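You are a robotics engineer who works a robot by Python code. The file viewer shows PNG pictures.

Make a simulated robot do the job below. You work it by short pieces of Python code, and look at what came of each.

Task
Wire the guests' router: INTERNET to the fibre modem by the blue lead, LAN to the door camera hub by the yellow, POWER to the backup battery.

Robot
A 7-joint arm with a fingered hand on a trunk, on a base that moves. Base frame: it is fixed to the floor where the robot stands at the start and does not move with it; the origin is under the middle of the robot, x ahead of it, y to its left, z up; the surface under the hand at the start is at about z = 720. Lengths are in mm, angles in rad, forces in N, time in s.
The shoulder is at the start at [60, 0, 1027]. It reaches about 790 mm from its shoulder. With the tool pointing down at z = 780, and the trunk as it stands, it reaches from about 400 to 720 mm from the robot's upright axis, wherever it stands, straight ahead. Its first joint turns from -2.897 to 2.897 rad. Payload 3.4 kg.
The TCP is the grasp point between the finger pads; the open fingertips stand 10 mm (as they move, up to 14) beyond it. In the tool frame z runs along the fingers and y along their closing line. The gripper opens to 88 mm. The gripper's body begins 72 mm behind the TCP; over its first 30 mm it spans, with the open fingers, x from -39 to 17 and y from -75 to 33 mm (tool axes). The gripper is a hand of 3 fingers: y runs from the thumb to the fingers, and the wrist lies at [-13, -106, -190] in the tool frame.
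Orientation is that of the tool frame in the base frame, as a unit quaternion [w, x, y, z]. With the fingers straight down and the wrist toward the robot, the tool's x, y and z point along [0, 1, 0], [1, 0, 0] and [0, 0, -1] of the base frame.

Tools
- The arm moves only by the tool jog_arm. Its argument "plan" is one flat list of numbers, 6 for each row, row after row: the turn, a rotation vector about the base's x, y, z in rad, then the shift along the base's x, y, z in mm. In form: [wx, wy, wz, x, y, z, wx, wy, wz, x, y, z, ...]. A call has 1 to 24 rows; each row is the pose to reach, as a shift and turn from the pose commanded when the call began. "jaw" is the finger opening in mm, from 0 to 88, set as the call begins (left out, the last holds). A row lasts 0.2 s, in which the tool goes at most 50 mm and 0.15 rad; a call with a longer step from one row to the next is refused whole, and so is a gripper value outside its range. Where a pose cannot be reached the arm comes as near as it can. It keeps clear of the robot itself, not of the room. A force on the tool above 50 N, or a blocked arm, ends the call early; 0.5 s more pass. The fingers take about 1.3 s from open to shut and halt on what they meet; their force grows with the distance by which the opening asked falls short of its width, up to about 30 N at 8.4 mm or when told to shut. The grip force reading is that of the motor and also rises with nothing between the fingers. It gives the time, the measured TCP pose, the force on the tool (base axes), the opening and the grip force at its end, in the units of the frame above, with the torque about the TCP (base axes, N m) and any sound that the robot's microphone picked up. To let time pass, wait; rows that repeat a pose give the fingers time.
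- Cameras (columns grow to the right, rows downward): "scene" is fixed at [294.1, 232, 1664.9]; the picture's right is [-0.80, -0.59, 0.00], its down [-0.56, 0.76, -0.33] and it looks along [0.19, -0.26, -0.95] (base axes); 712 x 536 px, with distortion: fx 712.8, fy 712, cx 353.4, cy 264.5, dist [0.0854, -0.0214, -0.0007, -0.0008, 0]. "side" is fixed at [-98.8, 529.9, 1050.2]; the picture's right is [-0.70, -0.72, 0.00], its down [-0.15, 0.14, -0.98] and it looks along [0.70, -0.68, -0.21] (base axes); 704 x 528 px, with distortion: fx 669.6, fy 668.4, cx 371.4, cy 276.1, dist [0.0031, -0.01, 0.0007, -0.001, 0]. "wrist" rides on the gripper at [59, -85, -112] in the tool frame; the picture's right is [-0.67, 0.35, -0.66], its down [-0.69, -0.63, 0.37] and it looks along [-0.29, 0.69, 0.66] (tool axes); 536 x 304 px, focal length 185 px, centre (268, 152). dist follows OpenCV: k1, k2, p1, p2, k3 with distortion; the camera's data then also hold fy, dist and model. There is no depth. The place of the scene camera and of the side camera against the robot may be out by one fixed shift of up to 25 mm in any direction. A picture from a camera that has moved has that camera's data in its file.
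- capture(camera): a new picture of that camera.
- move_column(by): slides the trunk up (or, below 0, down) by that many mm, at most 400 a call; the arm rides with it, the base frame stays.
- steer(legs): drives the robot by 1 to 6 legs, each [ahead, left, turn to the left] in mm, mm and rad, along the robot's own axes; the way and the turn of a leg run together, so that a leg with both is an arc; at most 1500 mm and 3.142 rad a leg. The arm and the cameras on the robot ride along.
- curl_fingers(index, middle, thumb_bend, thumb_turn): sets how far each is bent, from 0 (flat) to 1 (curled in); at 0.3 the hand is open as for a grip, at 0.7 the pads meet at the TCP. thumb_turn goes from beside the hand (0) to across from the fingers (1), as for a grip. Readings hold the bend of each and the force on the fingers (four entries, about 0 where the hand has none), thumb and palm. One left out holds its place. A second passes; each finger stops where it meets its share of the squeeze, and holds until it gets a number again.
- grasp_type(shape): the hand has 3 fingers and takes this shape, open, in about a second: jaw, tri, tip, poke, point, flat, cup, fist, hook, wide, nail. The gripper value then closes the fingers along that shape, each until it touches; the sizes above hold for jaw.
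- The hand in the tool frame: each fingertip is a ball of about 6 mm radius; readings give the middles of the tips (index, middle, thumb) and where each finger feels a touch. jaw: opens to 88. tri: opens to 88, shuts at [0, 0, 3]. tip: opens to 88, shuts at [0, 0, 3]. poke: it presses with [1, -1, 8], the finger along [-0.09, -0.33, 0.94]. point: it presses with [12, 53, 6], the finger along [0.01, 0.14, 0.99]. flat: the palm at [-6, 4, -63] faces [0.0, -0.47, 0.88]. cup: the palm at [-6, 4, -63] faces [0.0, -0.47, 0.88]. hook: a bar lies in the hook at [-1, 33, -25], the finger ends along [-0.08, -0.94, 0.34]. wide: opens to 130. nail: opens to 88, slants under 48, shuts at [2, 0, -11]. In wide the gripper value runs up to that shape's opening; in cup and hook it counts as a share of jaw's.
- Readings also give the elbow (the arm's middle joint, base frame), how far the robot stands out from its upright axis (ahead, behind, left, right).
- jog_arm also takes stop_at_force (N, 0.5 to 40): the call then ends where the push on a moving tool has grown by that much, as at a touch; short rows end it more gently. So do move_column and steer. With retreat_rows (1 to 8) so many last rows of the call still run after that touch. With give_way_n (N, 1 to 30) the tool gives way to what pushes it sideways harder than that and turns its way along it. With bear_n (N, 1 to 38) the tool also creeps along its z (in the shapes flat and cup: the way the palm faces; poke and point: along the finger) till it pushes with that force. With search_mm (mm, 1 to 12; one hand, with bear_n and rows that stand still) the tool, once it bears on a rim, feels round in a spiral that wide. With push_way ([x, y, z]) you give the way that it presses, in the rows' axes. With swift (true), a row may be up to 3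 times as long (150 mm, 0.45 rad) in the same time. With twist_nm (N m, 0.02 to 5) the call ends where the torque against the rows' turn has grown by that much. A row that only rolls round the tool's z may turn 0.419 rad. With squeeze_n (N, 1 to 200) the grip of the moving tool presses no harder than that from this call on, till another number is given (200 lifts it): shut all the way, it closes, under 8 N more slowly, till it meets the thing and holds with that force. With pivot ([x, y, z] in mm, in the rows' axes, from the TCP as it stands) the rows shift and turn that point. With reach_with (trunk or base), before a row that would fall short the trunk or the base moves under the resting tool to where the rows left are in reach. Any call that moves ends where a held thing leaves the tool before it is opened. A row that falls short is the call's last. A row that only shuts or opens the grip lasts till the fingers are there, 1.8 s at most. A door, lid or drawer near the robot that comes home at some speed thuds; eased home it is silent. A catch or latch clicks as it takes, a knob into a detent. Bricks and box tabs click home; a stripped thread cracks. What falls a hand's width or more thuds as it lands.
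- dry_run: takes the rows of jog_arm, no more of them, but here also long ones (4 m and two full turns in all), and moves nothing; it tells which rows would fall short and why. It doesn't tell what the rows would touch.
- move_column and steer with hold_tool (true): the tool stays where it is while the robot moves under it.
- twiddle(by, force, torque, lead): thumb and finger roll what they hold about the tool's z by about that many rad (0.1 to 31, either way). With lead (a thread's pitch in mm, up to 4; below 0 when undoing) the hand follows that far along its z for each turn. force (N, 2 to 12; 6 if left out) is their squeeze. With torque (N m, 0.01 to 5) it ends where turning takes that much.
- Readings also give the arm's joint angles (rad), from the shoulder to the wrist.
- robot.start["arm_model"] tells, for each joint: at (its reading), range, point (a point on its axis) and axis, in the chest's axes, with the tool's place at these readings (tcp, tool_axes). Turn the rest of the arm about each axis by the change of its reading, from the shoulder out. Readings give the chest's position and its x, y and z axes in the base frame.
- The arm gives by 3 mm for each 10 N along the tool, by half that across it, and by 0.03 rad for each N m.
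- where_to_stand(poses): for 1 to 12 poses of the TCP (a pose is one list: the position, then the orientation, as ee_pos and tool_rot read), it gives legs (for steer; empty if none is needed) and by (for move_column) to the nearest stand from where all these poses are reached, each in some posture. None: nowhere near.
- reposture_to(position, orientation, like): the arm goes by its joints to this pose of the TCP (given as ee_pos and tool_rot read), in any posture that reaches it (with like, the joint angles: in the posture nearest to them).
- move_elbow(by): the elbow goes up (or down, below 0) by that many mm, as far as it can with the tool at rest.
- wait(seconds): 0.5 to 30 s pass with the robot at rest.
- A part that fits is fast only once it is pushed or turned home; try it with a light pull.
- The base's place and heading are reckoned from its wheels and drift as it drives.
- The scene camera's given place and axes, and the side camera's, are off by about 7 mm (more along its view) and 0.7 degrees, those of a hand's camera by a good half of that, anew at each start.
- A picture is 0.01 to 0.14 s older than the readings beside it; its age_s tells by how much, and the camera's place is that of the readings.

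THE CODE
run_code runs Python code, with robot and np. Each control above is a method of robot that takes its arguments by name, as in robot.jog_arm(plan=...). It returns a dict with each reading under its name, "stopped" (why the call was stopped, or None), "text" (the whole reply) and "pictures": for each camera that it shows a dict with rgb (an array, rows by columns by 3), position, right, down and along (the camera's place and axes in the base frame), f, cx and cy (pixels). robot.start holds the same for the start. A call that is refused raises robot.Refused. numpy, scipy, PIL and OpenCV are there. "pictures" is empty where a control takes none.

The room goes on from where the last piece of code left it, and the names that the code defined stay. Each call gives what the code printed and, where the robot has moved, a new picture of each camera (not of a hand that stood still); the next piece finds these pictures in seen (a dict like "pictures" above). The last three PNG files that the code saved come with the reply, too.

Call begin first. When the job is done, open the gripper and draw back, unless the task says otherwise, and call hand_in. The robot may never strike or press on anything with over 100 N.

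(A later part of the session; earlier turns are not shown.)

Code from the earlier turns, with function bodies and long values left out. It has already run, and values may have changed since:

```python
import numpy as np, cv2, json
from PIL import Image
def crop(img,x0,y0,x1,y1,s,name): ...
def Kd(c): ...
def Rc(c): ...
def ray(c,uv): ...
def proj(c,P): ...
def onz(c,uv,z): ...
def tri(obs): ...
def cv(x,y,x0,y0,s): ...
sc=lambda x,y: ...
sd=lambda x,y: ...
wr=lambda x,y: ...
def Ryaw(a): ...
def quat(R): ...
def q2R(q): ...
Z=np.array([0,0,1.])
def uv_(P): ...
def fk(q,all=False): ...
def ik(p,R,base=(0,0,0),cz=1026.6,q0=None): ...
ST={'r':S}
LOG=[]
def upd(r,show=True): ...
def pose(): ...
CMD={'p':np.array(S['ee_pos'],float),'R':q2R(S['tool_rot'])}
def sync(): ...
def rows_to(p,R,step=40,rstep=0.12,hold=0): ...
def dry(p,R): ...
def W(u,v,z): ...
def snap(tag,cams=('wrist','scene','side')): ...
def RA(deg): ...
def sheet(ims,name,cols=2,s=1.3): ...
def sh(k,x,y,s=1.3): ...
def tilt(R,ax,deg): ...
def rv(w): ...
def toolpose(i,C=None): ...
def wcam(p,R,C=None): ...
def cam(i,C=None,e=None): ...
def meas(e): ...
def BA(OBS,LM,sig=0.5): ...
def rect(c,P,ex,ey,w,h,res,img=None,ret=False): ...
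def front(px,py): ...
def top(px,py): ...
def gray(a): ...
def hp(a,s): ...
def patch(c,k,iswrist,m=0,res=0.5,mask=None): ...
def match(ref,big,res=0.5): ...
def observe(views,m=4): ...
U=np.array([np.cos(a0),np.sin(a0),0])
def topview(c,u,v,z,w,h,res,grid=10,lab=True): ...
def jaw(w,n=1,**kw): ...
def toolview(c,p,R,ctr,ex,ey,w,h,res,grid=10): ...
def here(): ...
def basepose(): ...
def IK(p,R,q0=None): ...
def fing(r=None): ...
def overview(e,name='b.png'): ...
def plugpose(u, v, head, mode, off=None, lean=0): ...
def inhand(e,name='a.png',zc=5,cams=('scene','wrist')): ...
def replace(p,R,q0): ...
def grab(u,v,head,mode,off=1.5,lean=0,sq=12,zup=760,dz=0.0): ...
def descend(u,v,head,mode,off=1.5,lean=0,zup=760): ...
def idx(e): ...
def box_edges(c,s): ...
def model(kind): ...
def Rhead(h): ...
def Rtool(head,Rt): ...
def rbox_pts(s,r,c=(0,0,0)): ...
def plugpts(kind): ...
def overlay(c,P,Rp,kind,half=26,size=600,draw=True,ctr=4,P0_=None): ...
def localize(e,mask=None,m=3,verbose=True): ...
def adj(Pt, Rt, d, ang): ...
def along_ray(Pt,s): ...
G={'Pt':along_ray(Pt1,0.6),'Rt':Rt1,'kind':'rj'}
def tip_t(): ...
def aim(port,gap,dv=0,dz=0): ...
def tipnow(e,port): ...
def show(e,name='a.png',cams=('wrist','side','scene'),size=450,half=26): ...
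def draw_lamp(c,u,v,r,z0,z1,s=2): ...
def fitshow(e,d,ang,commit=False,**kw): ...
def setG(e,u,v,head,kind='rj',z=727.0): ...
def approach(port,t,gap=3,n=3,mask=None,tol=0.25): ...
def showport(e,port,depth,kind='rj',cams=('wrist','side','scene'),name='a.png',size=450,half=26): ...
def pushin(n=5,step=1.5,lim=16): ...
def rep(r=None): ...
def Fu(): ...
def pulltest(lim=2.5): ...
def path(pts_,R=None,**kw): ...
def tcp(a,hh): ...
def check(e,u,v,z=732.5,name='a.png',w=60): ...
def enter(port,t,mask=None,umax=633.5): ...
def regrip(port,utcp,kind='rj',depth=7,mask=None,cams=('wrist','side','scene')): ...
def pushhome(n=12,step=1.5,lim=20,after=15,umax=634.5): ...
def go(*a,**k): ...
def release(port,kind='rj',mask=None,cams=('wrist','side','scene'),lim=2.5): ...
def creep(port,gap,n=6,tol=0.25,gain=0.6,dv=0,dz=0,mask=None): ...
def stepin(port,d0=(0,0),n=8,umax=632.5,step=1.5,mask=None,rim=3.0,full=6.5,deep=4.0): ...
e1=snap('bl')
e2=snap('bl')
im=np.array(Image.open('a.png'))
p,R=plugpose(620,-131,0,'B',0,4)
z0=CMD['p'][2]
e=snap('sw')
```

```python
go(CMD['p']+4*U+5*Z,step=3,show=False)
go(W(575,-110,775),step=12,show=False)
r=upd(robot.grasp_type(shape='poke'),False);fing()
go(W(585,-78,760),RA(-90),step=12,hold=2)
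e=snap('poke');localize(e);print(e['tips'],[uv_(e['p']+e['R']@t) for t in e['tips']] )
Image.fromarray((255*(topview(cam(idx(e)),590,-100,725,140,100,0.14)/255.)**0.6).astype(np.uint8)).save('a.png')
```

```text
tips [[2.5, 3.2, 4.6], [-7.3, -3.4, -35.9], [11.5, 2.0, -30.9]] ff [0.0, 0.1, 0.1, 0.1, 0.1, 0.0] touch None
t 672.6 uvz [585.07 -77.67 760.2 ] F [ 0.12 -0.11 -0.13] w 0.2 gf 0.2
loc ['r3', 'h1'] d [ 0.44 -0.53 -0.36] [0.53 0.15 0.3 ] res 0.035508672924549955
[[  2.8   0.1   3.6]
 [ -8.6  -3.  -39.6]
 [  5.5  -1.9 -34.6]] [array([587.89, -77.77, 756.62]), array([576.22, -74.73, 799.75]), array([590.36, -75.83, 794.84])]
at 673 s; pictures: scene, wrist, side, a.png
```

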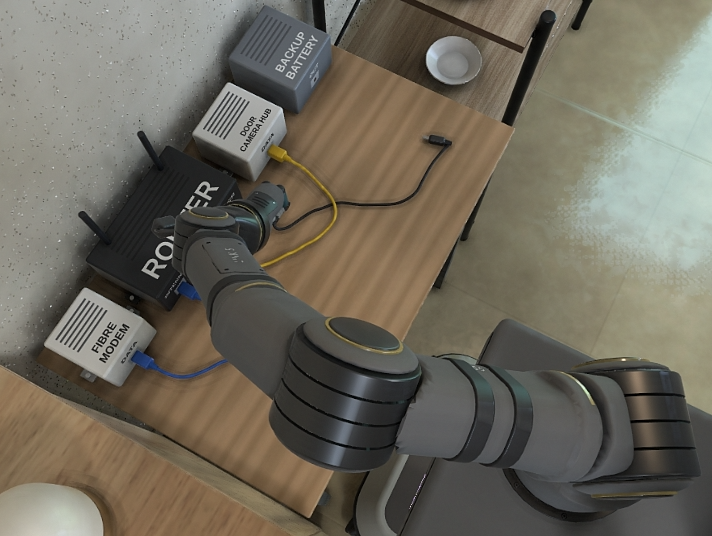

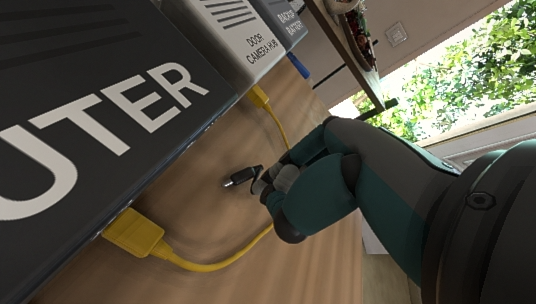

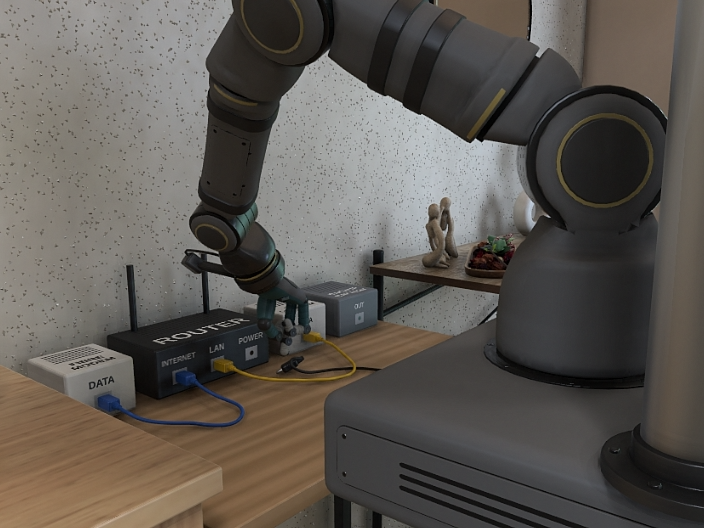

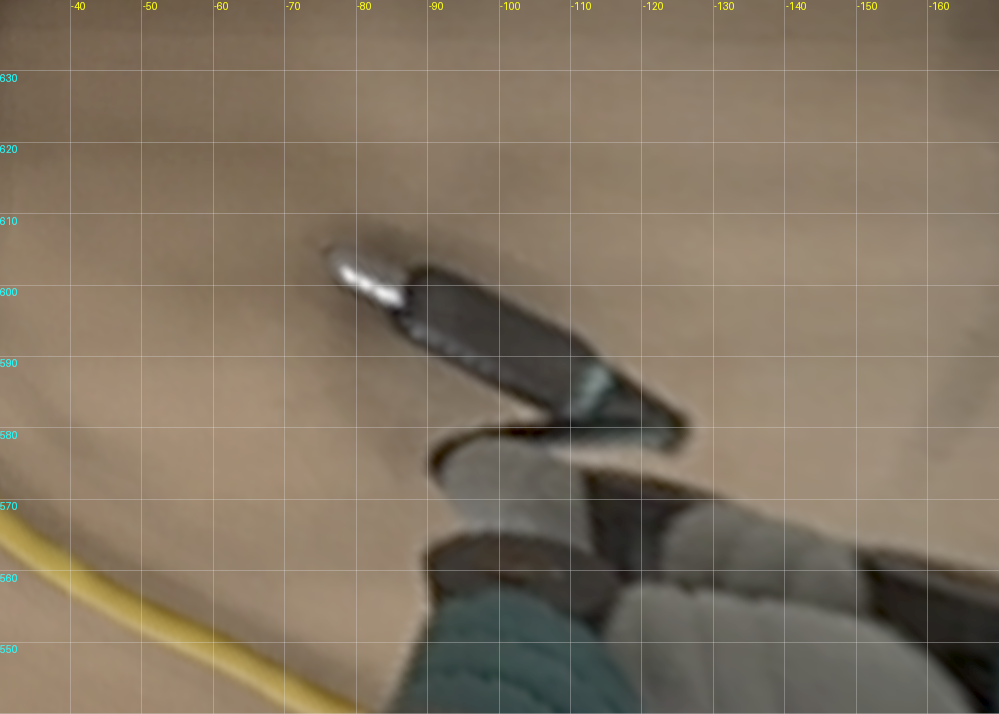

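```python
def tri2(obs):
    A=np.zeros((3,3));b=np.zeros(3);rays=[]
    for c,(u,v,z) in obs:
        o=c['position'];d=W(u,v,z)-o;d/=np.linalg.norm(d);M=np.eye(3)-np.outer(d,d);A+=M;b+=M@o;rays.append((o,M))
    P=np.linalg.solve(A,b);return uv_(P),[round(float(np.linalg.norm(M@(P-o))),1) for o,M in rays]
esw=[x for x in LOG if x['tag']=='sw'][-1]
c1=cam(idx(esw));c2=cam(idx(e))
print('tip',tri2([(c1,(603.5,-76.5,725)),(c2,(604,-76,725))]))
print('rear',tri2([(c1,(582,-120,725)),(c2,(579,-125.5,725))]))
print('apex',tri2([(c1,(578,-88,725)),(c2,(575,-91.5,725))]))
crop(e['side']['rgb'],262,340,332,392,12,'a.png')
```

```text
tip (array([603.41, -76.94, 723.21]), [0.1, 0.1])
rear (array([ 586.89, -109.83,  742.62]), [0.1, 0.1])
apex (array([580.96, -84.23, 736.33]), [0.6, 0.6])
at 673 s; pictures: a.png
```

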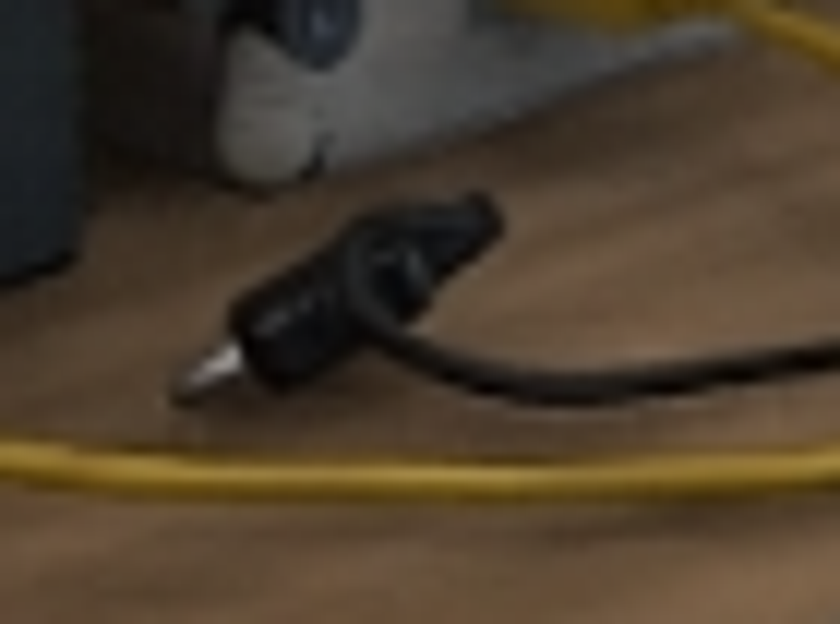

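```python
ft=CMD['R']@np.array(ST['r']['fingertips'][0]);print(uv_(ft))
def fp(u,v,z): return W(u,v,z)-ft
go(fp(590,-76.5,745),step=6,hold=1,show=False,stop_at_force=2)
go(fp(590,-76.5,729.3),step=2,hold=1,stop_at_force=1.5)
z=729.3
pts=[fp(587+32*np.cos(a),-110+32*np.sin(a),z) for a in np.radians(np.linspace(82,18,14))]
path(pts+[pts[-1]]*2,stop_at_force=4);fing()
e=snap('poke');localize(e)
Image.fromarray((255*(topview(cam(idx(e)),590,-110,728,140,100,0.14)/255.)**0.6).astype(np.uint8)).save('a.png')
crop(e['side']['rgb'],262,335,332,387,12,'b.png')
```

```text
[ 2.8 -0.1 -3.6]
t 675.6 uvz [587.48 -76.18 733.4 ] F [-0.07 -0.5   0.1 ] w 0.2 gf 0.0
t 679.0 uvz [ 615.37 -100.16  733.5 ] F [0.25 0.07 0.25] w 0.2 gf 0.1
   tips [[2.8, 0.1, 3.6], [-8.6, -3.0, -39.6], [5.5, -1.9, -34.6]] ff [0.1, 0.0, 0.0, 0.0, 0.0, 0.0] touch None
loc ['r3', 'h1'] d [ 0.18 -0.28 -0.02] [ 0.22  0.04 -0.24] res 0.0076920895590575356
at 679 s; pictures: scene, wrist, side, a.png, b.png
```

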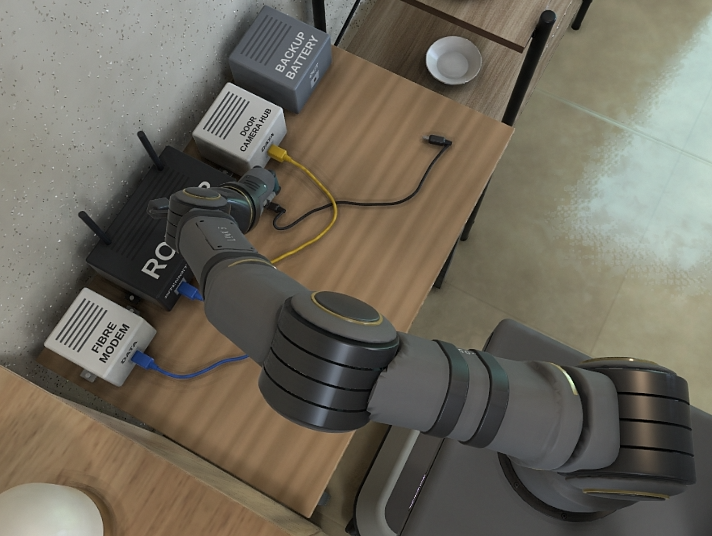

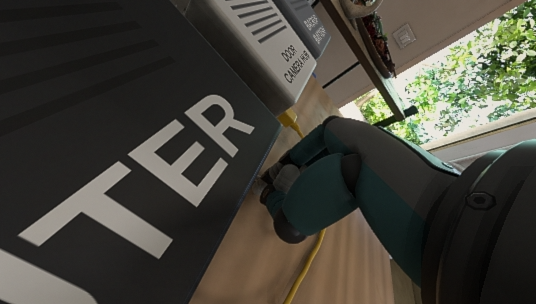

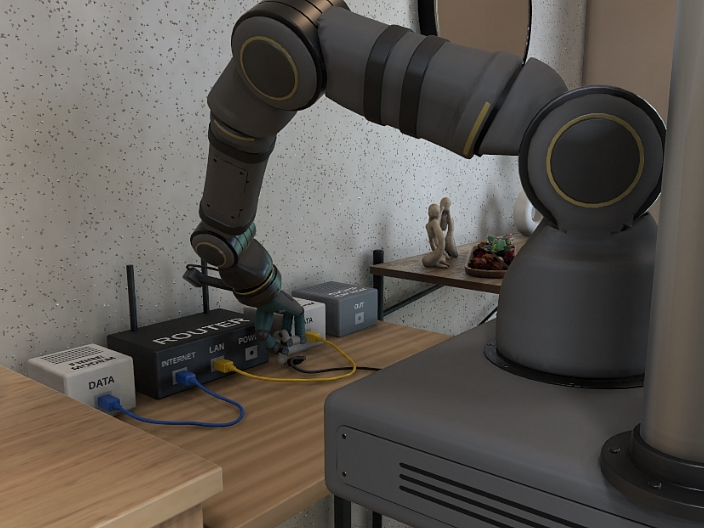

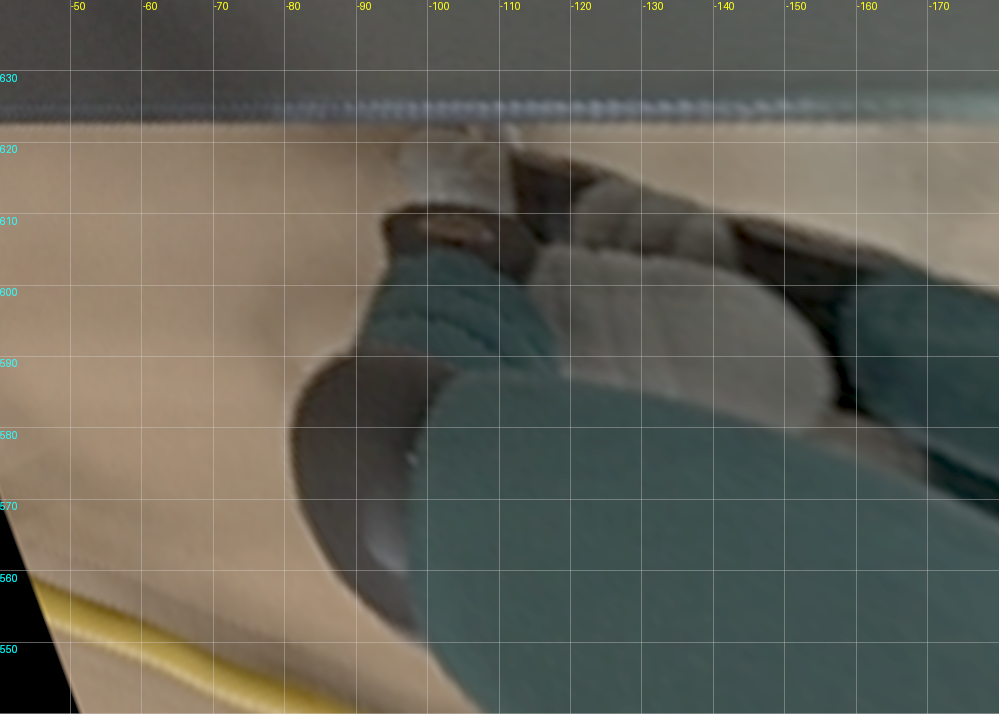

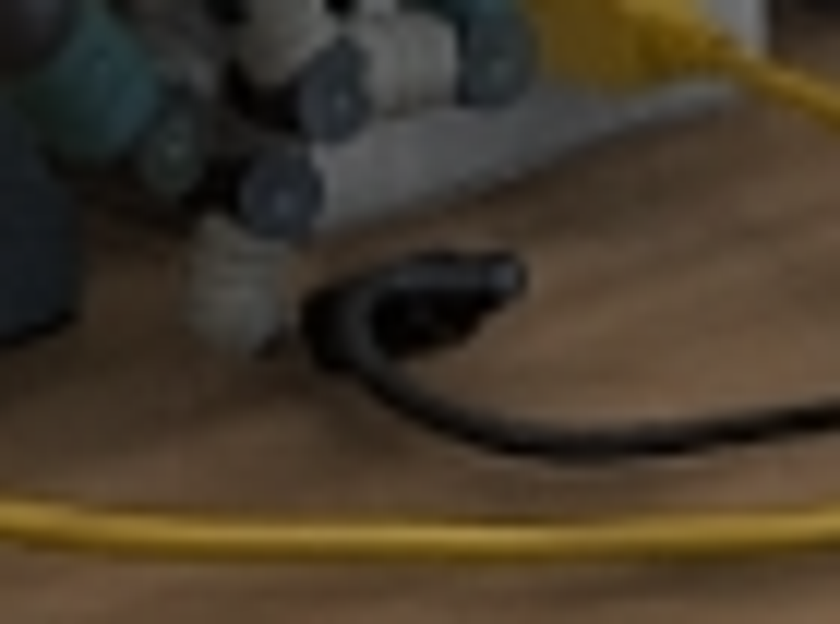

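```python
go(CMD['p']+W(0,5,3),step=3,show=False)
go(W(600,-95,775),step=10,show=False)
go(W(560,-150,785),step=20,show=False)
r=upd(robot.grasp_type(shape='jaw'),False)
jaw(24,5);fing()
go(W(560,-150,780),RA(-80),step=20,hold=2)
e1=snap('bl');localize(e1)
go(W(575,-95,775),RA(-95),step=20,hold=2)
e2=snap('bl');localize(e2)
def br(im,g=0.6): return (255*(im/255.)**g).astype(np.uint8)
sheet([br(topview(cam(idx(e1)),600,-110,728,90,70,0.15)),br(topview(cam(idx(e2)),600,-110,728,90,70,0.15)),br(topview(cam('scene',e=e2),600,-110,728,90,70,0.15)),br(cv2.resize(e1['side']['rgb'][340:387,262:322],(600,467),interpolation=cv2.INTER_CUBIC))],'a.png',2,1)
```

```text
tips [[4.6, 17.8, 2.7], [-9.1, 18.1, 2.7], [-0.6, -18.7, 1.8]] ff [0.0, 0.1, 0.1, 0.0, 0.0, 0.0] touch None
t 687.2 uvz [ 561.06 -148.22  782.  ] F [-0.09  0.05 -0.1 ] w 24.5 gf 0.0
loc ['h1'] d [-0.19 -0.15  0.05] [-0.01 -0.03 -0.09] res 0.004040835929572495
t 688.3 uvz [576.66 -94.61 776.6 ] F [0.12 0.42 0.52] w 24.5 gf 0.1
loc ['h1'] d [-0.72  0.08 -0.31] [ 0.11  0.09 -0.22] res 0.012054365132598834
at 688 s; pictures: scene, wrist, side, a.png
```

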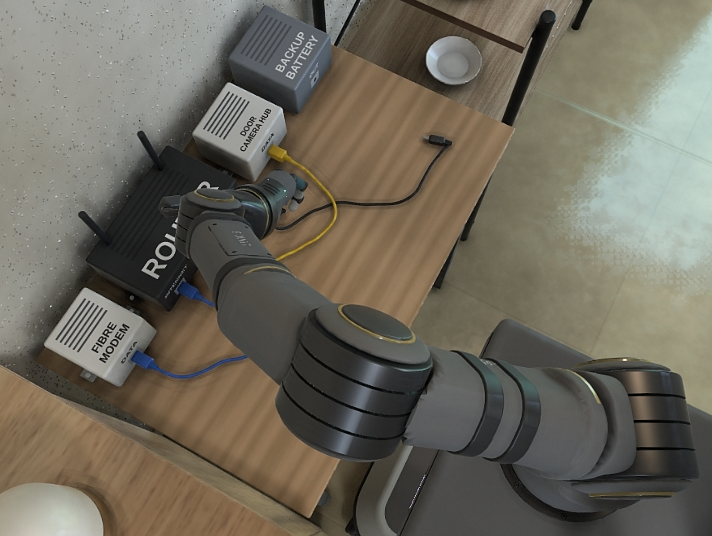

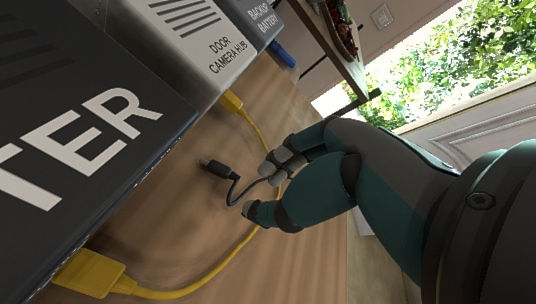

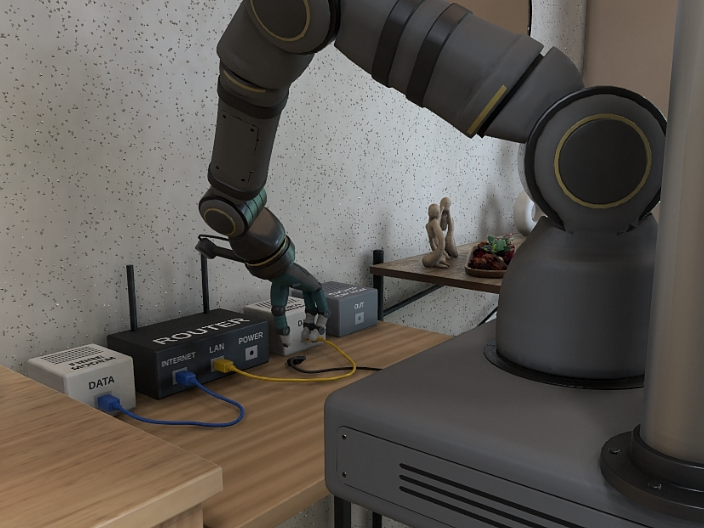

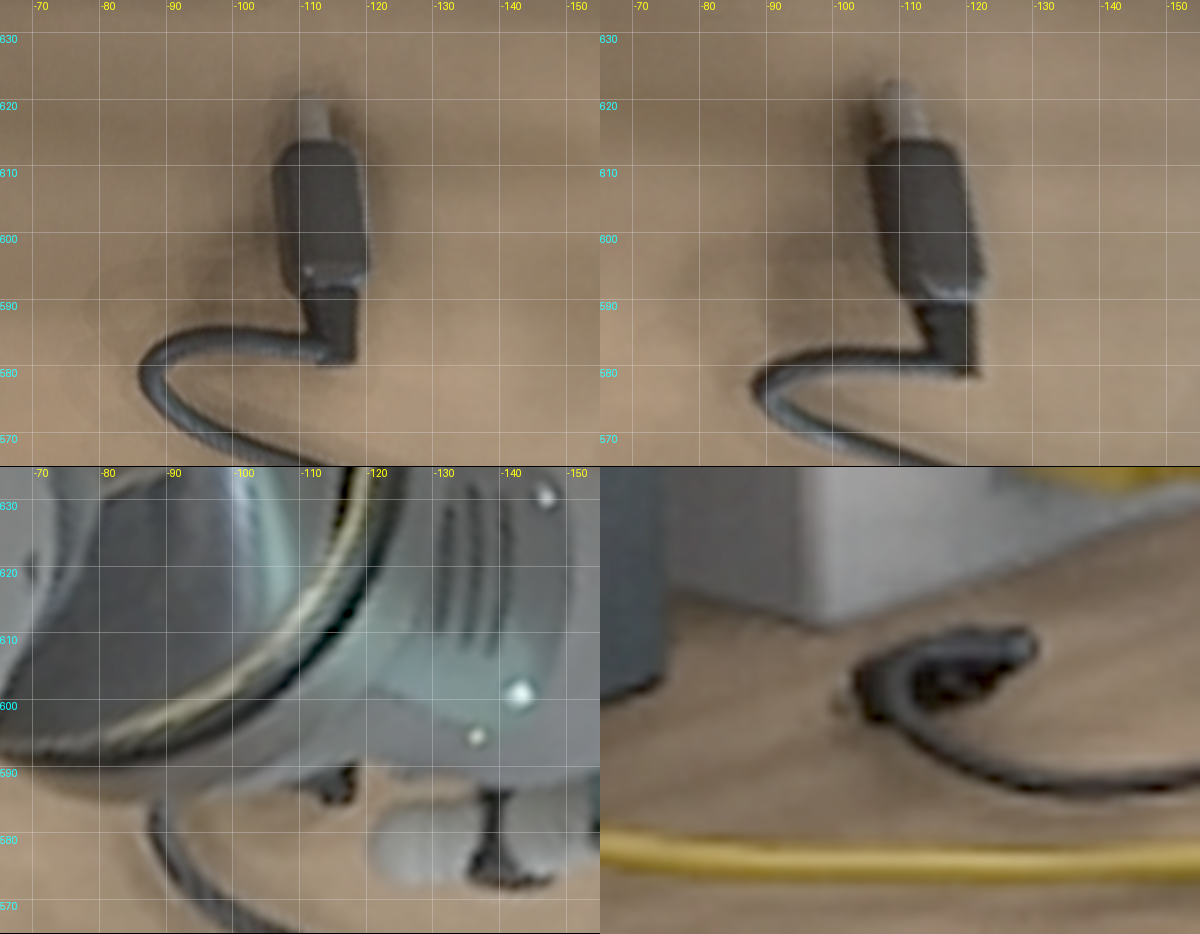

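```python
c1=cam(idx(e1));c2=cam(idx(e2))
tip,_=tri2([(c1,(621,-111.5,728)),(c2,(622.5,-109.5,728))]);print(tip,_)
rear,_=tri2([(c1,(581,-115.5,728)),(c2,(579,-118.7,728))]);print(rear,_)
d=tip-rear;L=np.linalg.norm(d);print(L,np.degrees(np.arctan2(d[1],d[0])),np.degrees(np.arcsin(-d[2]/L)))
def Rplug(head,pitch=0,roll=0): return Rhead(head)@rv(np.radians([0,pitch,0]))@rv(np.radians([roll,0,0]))
def showw(P,Rp,cs,kind='dc',size=450,half=26):
    sheet([overlay(c,P,Rp,kind,size=size,half=half,ctr=0) for c in cs]+[overlay(c,P,Rp,kind,size=size,draw=False,half=half,ctr=0) for c in cs],'a.png',len(cs),1)
hd=np.degrees(np.arctan2(d[1],d[0]));pt=np.degrees(np.arcsin(-d[2]/L))
Pc=W(*((tip+rear)/2))
showw(Pc,Rplug(hd,pt),[c1,c2,cam('side',e=e1)])
```

```text
[ 621.66 -113.86  720.7 ] [0.1, 0.1]
[ 582.59 -112.3   737.58] [0.3, 0.3]
42.588944546379444 -2.291463034657828 23.355692059355142
at 688 s; pictures: a.png
```

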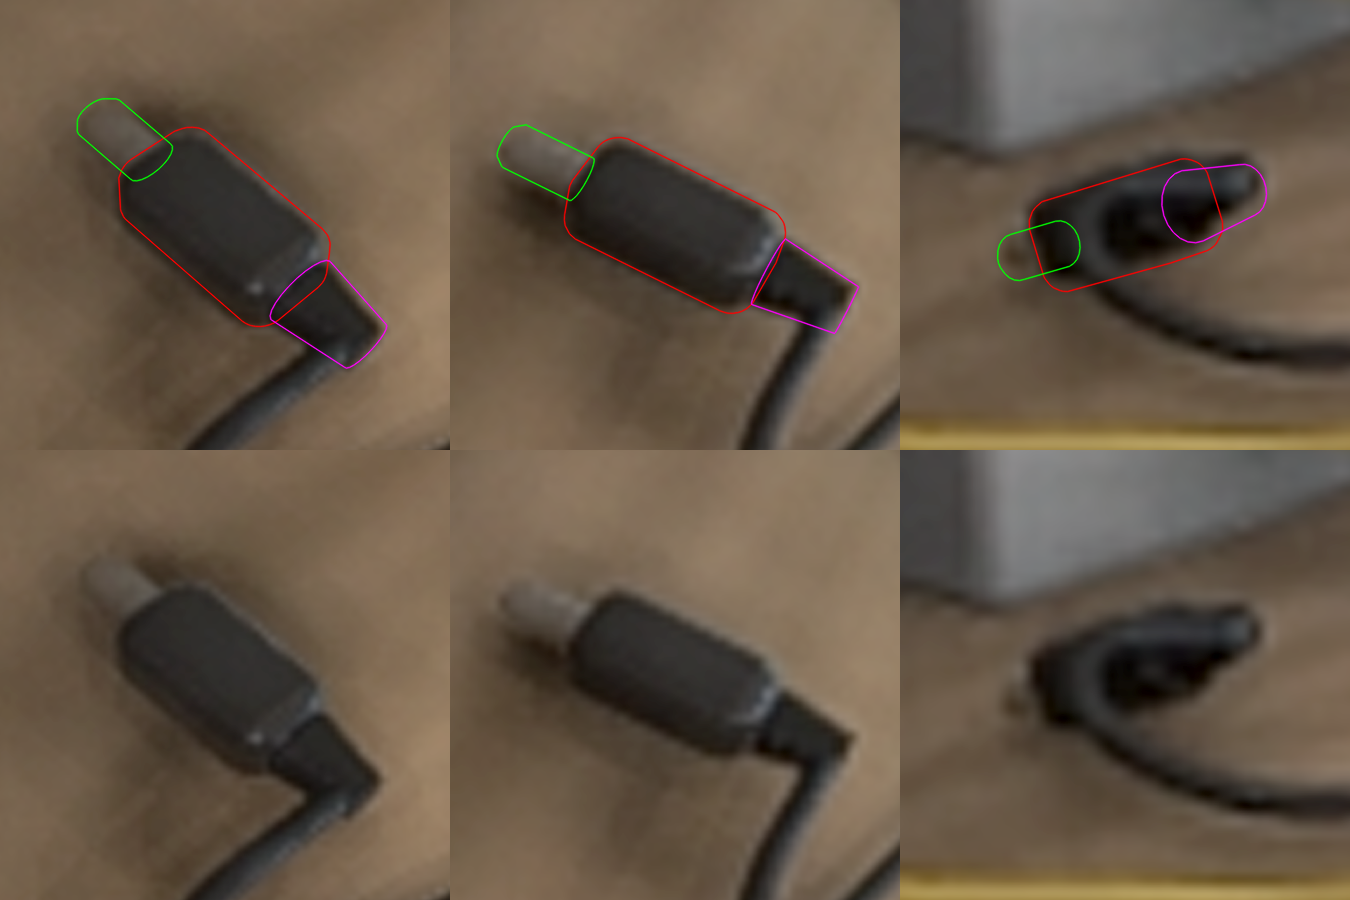

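```python
p,R=plugpose(602.5,-113,-2,'B',0,-18)
print(uv_(R[:,2]),IK(p+733*Z,R))
go(p+775*Z,R,step=12,rstep=0.08,hold=1,jaw=24,stop_at_force=4,show=False)
go(p+742*Z,R,step=5,hold=1,stop_at_force=3,show=False)
go(p+729*Z,R,step=1,stop_at_force=1.5);fing()
e0=snap('pregrab');localize(e0)
p0,R0=toolpose(idx(e0));Pw=Pc+0.7*Z;G.update(Pt=R0.T@(Pw-p0),Rt=R0.T@Rplug(hd,pt),kind='dc');print(G)
show(e0,cams=('wrist','side'),size=620)
```

```text
[-0.31  0.01 -0.95] (array([-0.24,  1.25, -0.55,  1.13, -0.14,  1.13,  1.56]), np.float64(0.002765608532392103))
STOP: stopped in row 13: the force on the tool changed by as much as was asked; the commanded pose now lies on the row's line, as far along as the tool got
t 695.2 uvz [ 602.45 -112.36  732.2 ] F [ 0.74 -0.5   1.6 ] w 24.6 gf 0.1
   tips [[4.6, 17.8, 2.7], [-9.1, 18.1, 2.7], [0.7, -18.8, 3.5]] ff [1.4, 0.0, 0.0, 0.1, 0.0, 0.1] touch [[7.7, 19.3, 9.8], None, None]
no landmarks
{'Pt': array([0.85, 0.93, 2.35]), 'Rt': array([[ 1.  ,  0.  ,  0.09],
       [ 0.  , -1.  ,  0.  ],
       [ 0.09, -0.  , -1.  ]]), 'kind': 'dc'}
at 695 s; pictures: scene, wrist, side, a.png
```

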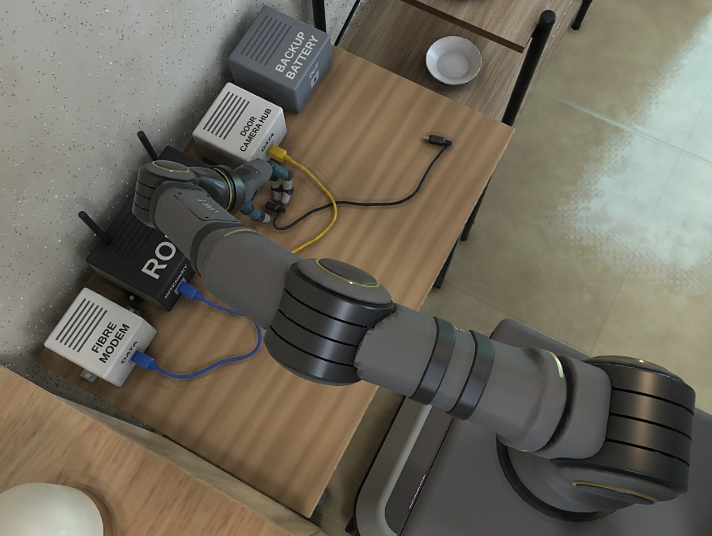

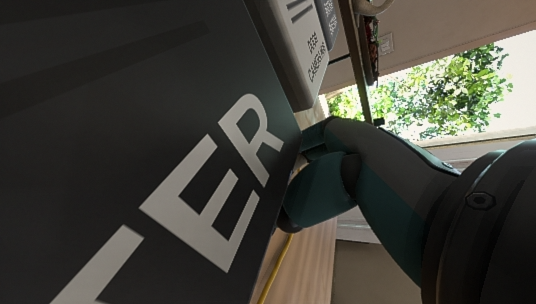

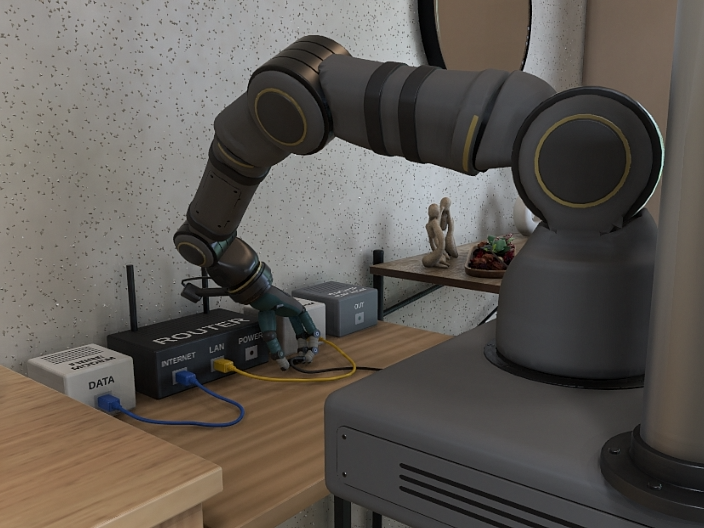

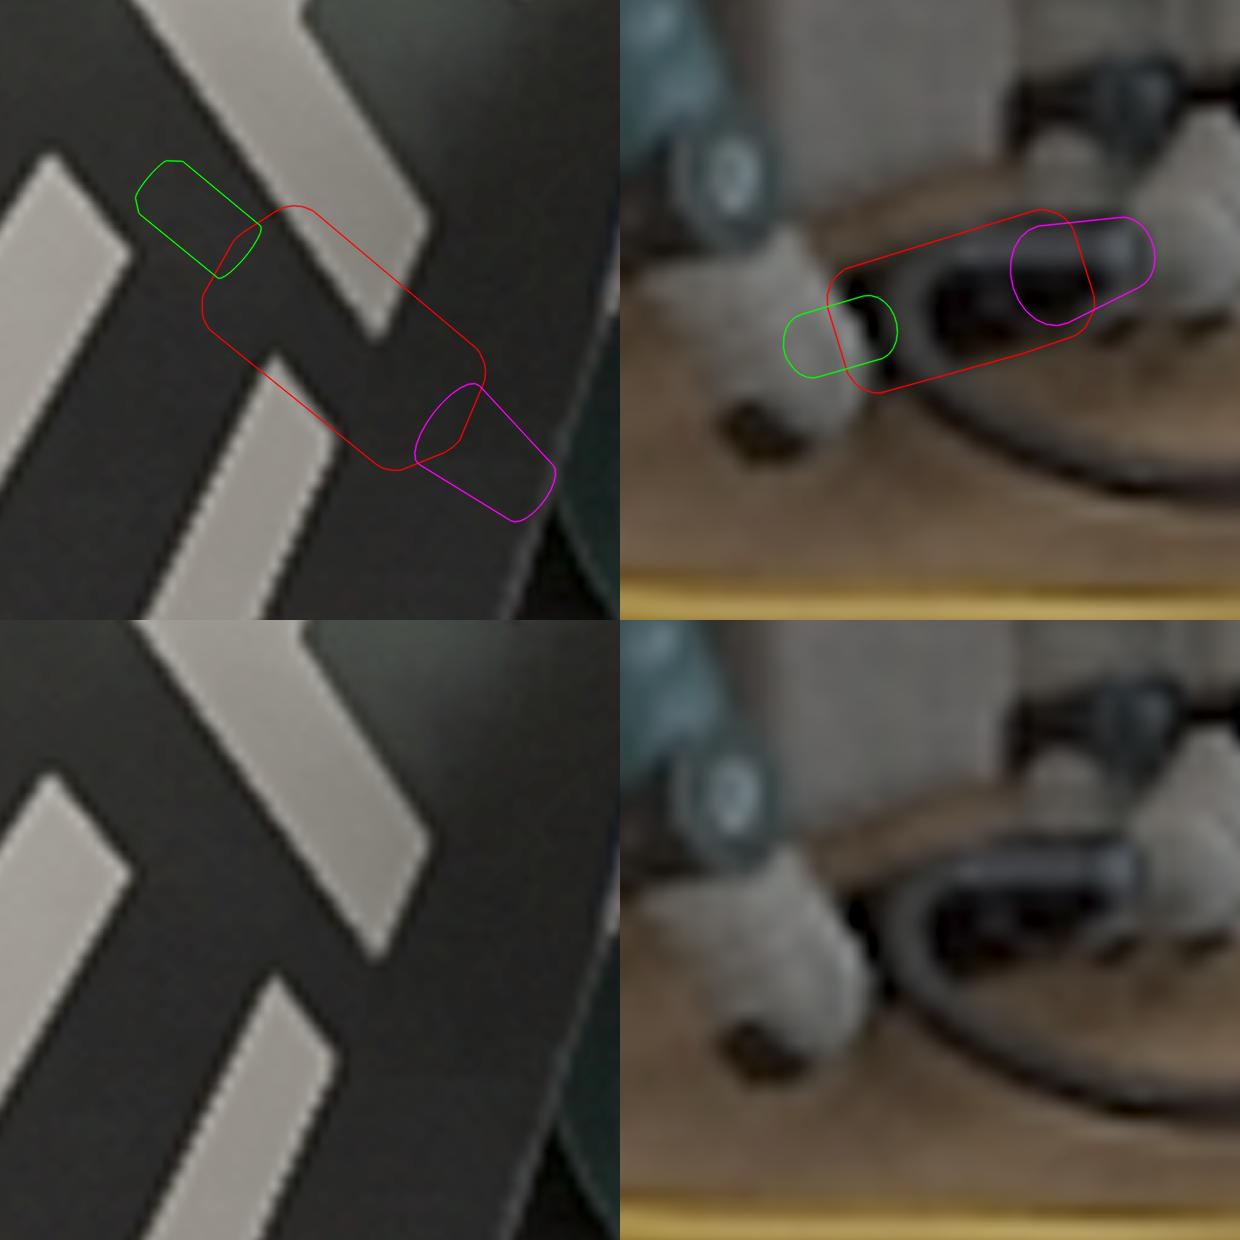

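```python
go(CMD['p']+W(1.5,-0.5,0.5),step=1,hold=2,stop_at_force=3)
e0=snap('pregrab');p0,R0=toolpose(idx(e0));G.update(Pt=R0.T@(Pw-p0),Rt=R0.T@Rplug(hd,pt));print(G['Pt'])
jaw(0,4,squeeze_n=10);rep();fing()
go(CMD['p']+W(-4,0,14),step=4,hold=1,show=False);fing()
go(W(590,-95,758),Rtool(0,G['Rt']),step=6,rstep=0.06,hold=2,stop_at_force=5);fing()
e=snap('held');localize(e);show(e)
```

```text
t 696.6 uvz [ 604.43 -114.14  732.5 ] F [-0.54  0.05  1.58] w 24.4 gf 0.0
[-0.85 -0.14  3.08]
t 698.5 uvz [ 604.74 -114.08  732.9 ] F [-0.11 -0.41  1.58] w 6.4 gf 6.5
   tips [[4.6, 10.0, 4.4], [-8.9, 9.0, 3.2], [0.0, -9.3, 3.4]] ff [6.0, 2.6, 0.0, 0.1, 7.4, 0.0] touch [[6.1, 6.8, 5.4], [-8.9, 5.9, 2.9], [0.3, -5.6, 2.7]]
   tips [[4.6, 10.0, 4.4], [-8.9, 9.0, 3.2], [0.0, -9.3, 3.4]] ff [4.5, 2.7, 0.1, 0.1, 7.1, 0.1] touch [[5.9, 5.2, 4.2], [-8.8, 5.1, 2.4], [-0.4, -6.0, 2.5]]
t 701.6 uvz [591.59 -95.39 757.3 ] F [ 0.31  0.24 -0.07] w 6.5 gf 6.7
   tips [[4.6, 10.0, 4.4], [-9.0, 10.1, 4.0], [0.0, -10.8, 1.4]] ff [4.8, 2.9, 0.1, 0.0, 7.5, 0.1] touch [[5.2, 5.8, 3.8], [-9.4, 5.9, 2.3], [0.5, -6.5, 3.1]]
loc ['r3', 'h1'] d [-0.11 -0.92  0.52] [-0.15 -0.17  0.38] res 0.0254344866711449
at 702 s; pictures: scene, wrist, side, a.png
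```

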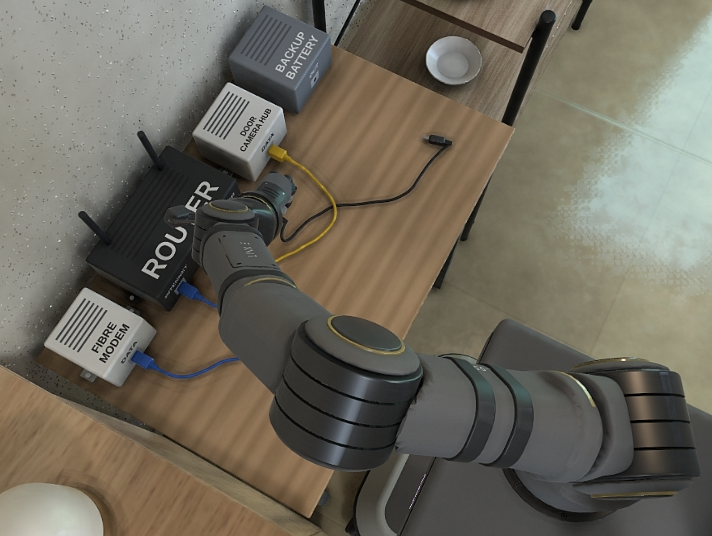

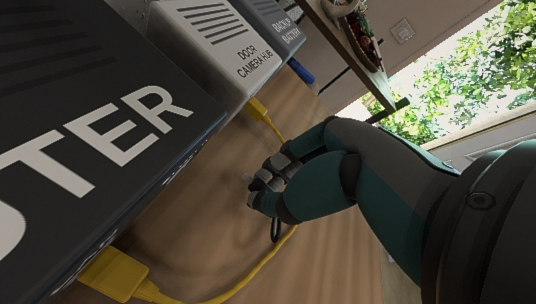

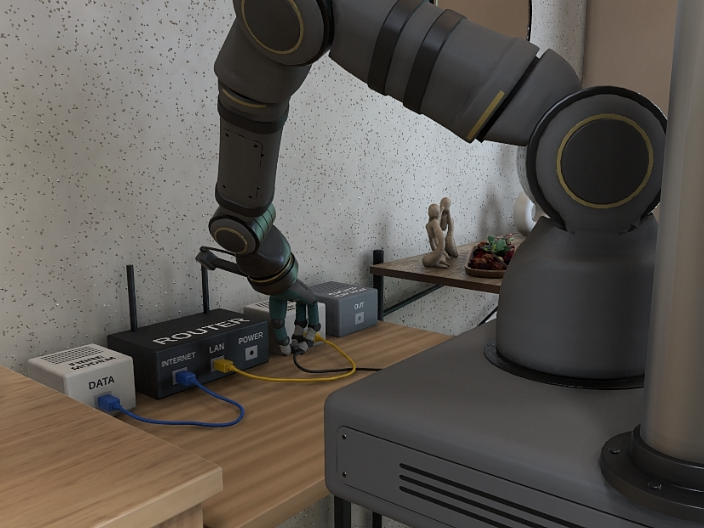

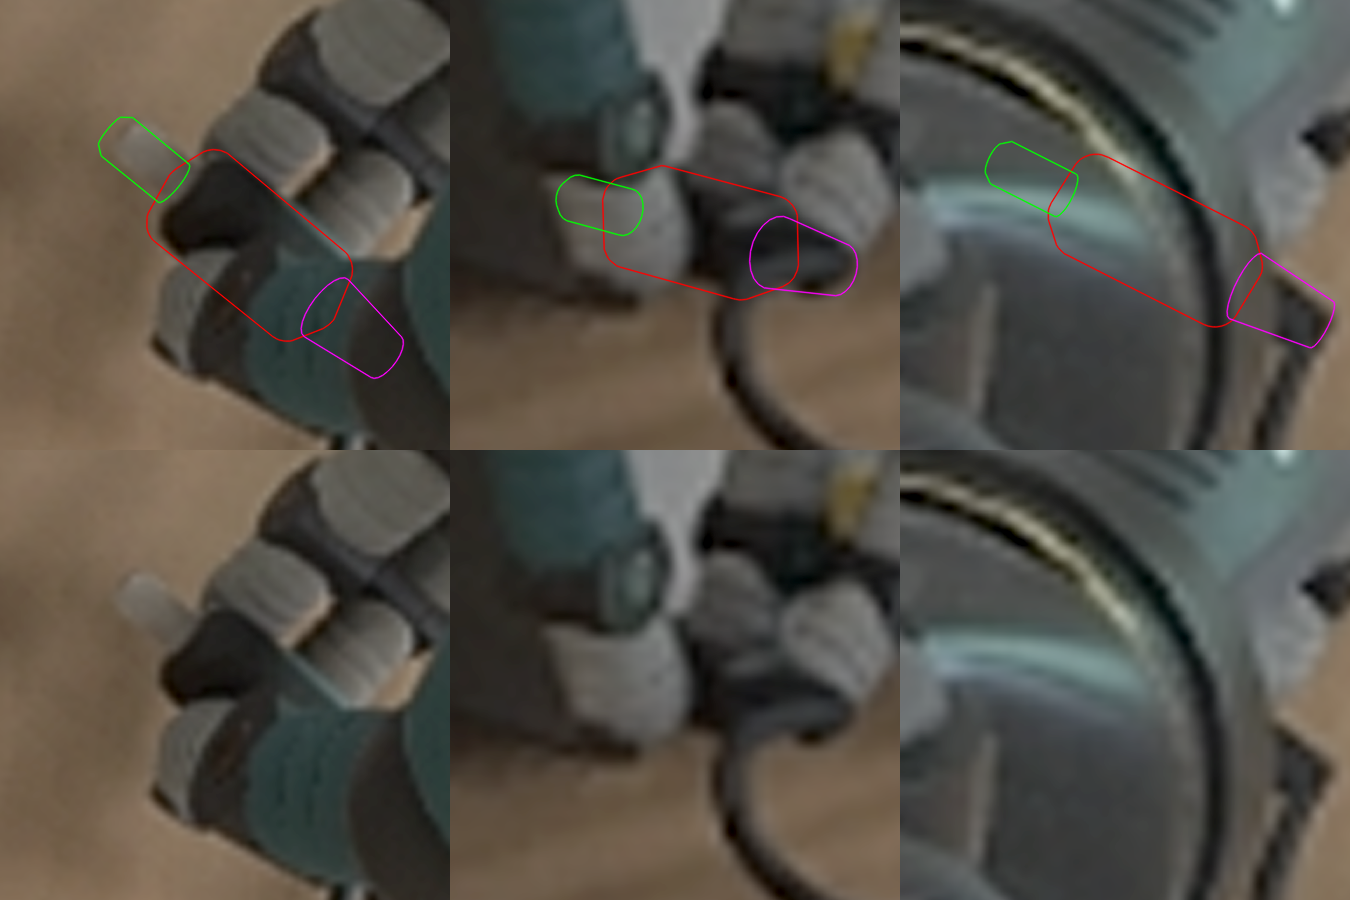

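```python
G['Pt'],G['Rt']=adj(G['Pt'],G['Rt'],[-1.2,0.2,0],[0,0,0])
go(W(585,-85,756),Rtool(38,G['Rt']),step=6,rstep=0.06,hold=3,stop_at_force=5);fing()
e=snap('held');localize(e);show(e,cams=('wrist','side'),size=620,half=28)
```

```text
t 704.8 uvz [585.58 -84.4  755.3 ] F [-0.27  0.06 -0.24] w 7.2 gf 6.7
   tips [[5.2, 10.2, 2.8], [-9.0, 10.1, 4.0], [0.0, -10.8, 1.4]] ff [4.7, 2.5, 0.0, 0.0, 7.4, 0.1] touch [[5.1, 6.5, 3.3], [-9.2, 6.4, 3.2], [-0.2, -5.9, 2.6]]
loc ['tlan', 'pow', 'tpow', 'r3', 'h1'] d [-0.28 -0.97  0.01] [ 0.02  0.07 -0.04] res 0.10542558749347108
at 705 s; pictures: scene, wrist, side, a.png
```

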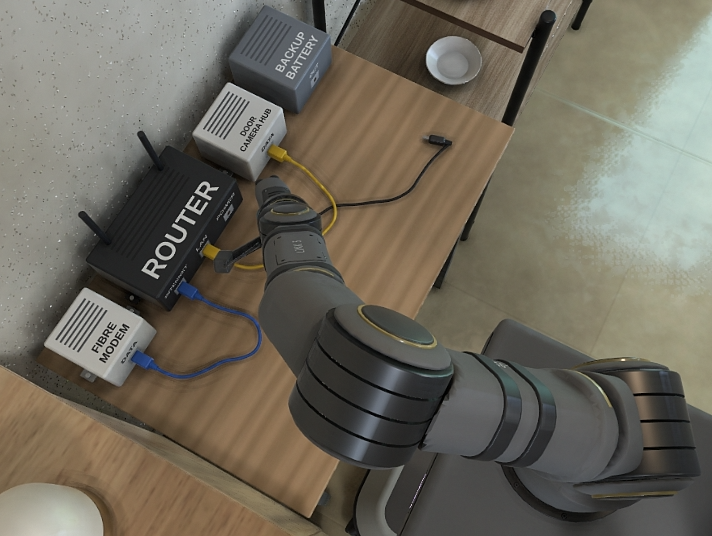

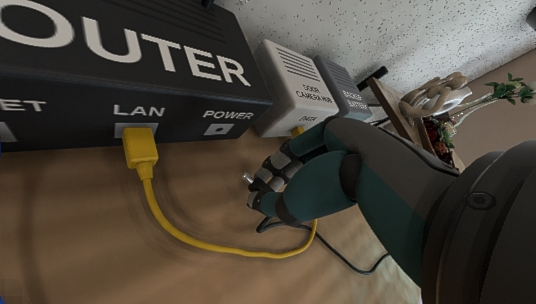

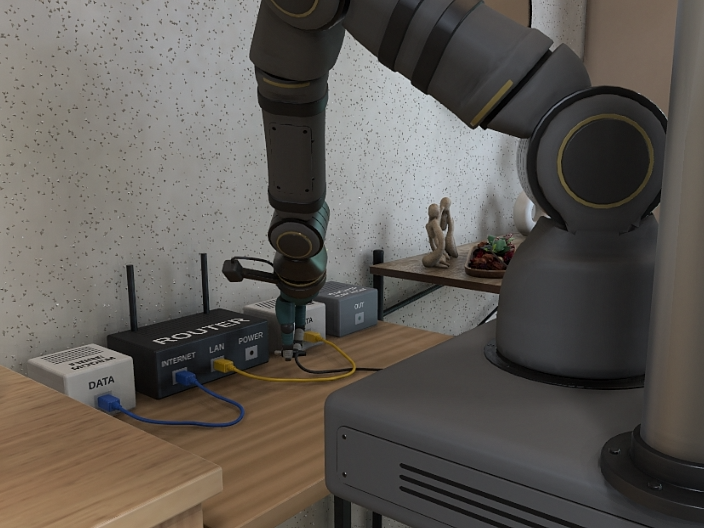

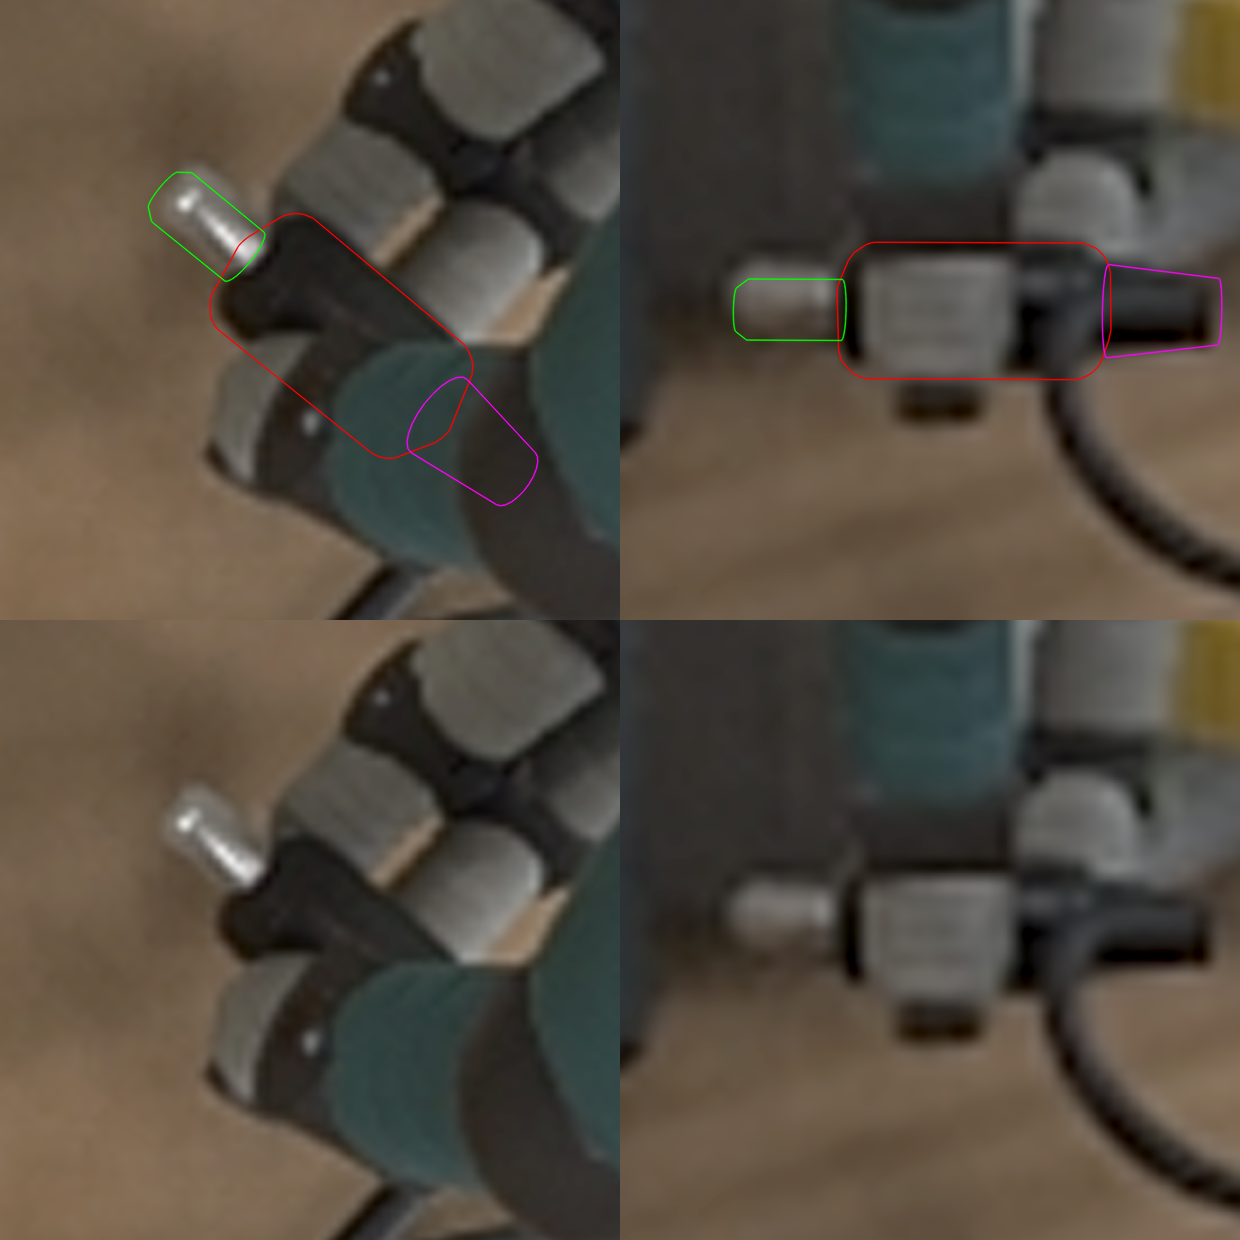

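```python
fitshow(e,[0.1,-0.1,0.5],[0,-2,-0.3],False,cams=('wrist','side'),size=620,half=28)
```

```text
at 705 s; pictures: a.png
```

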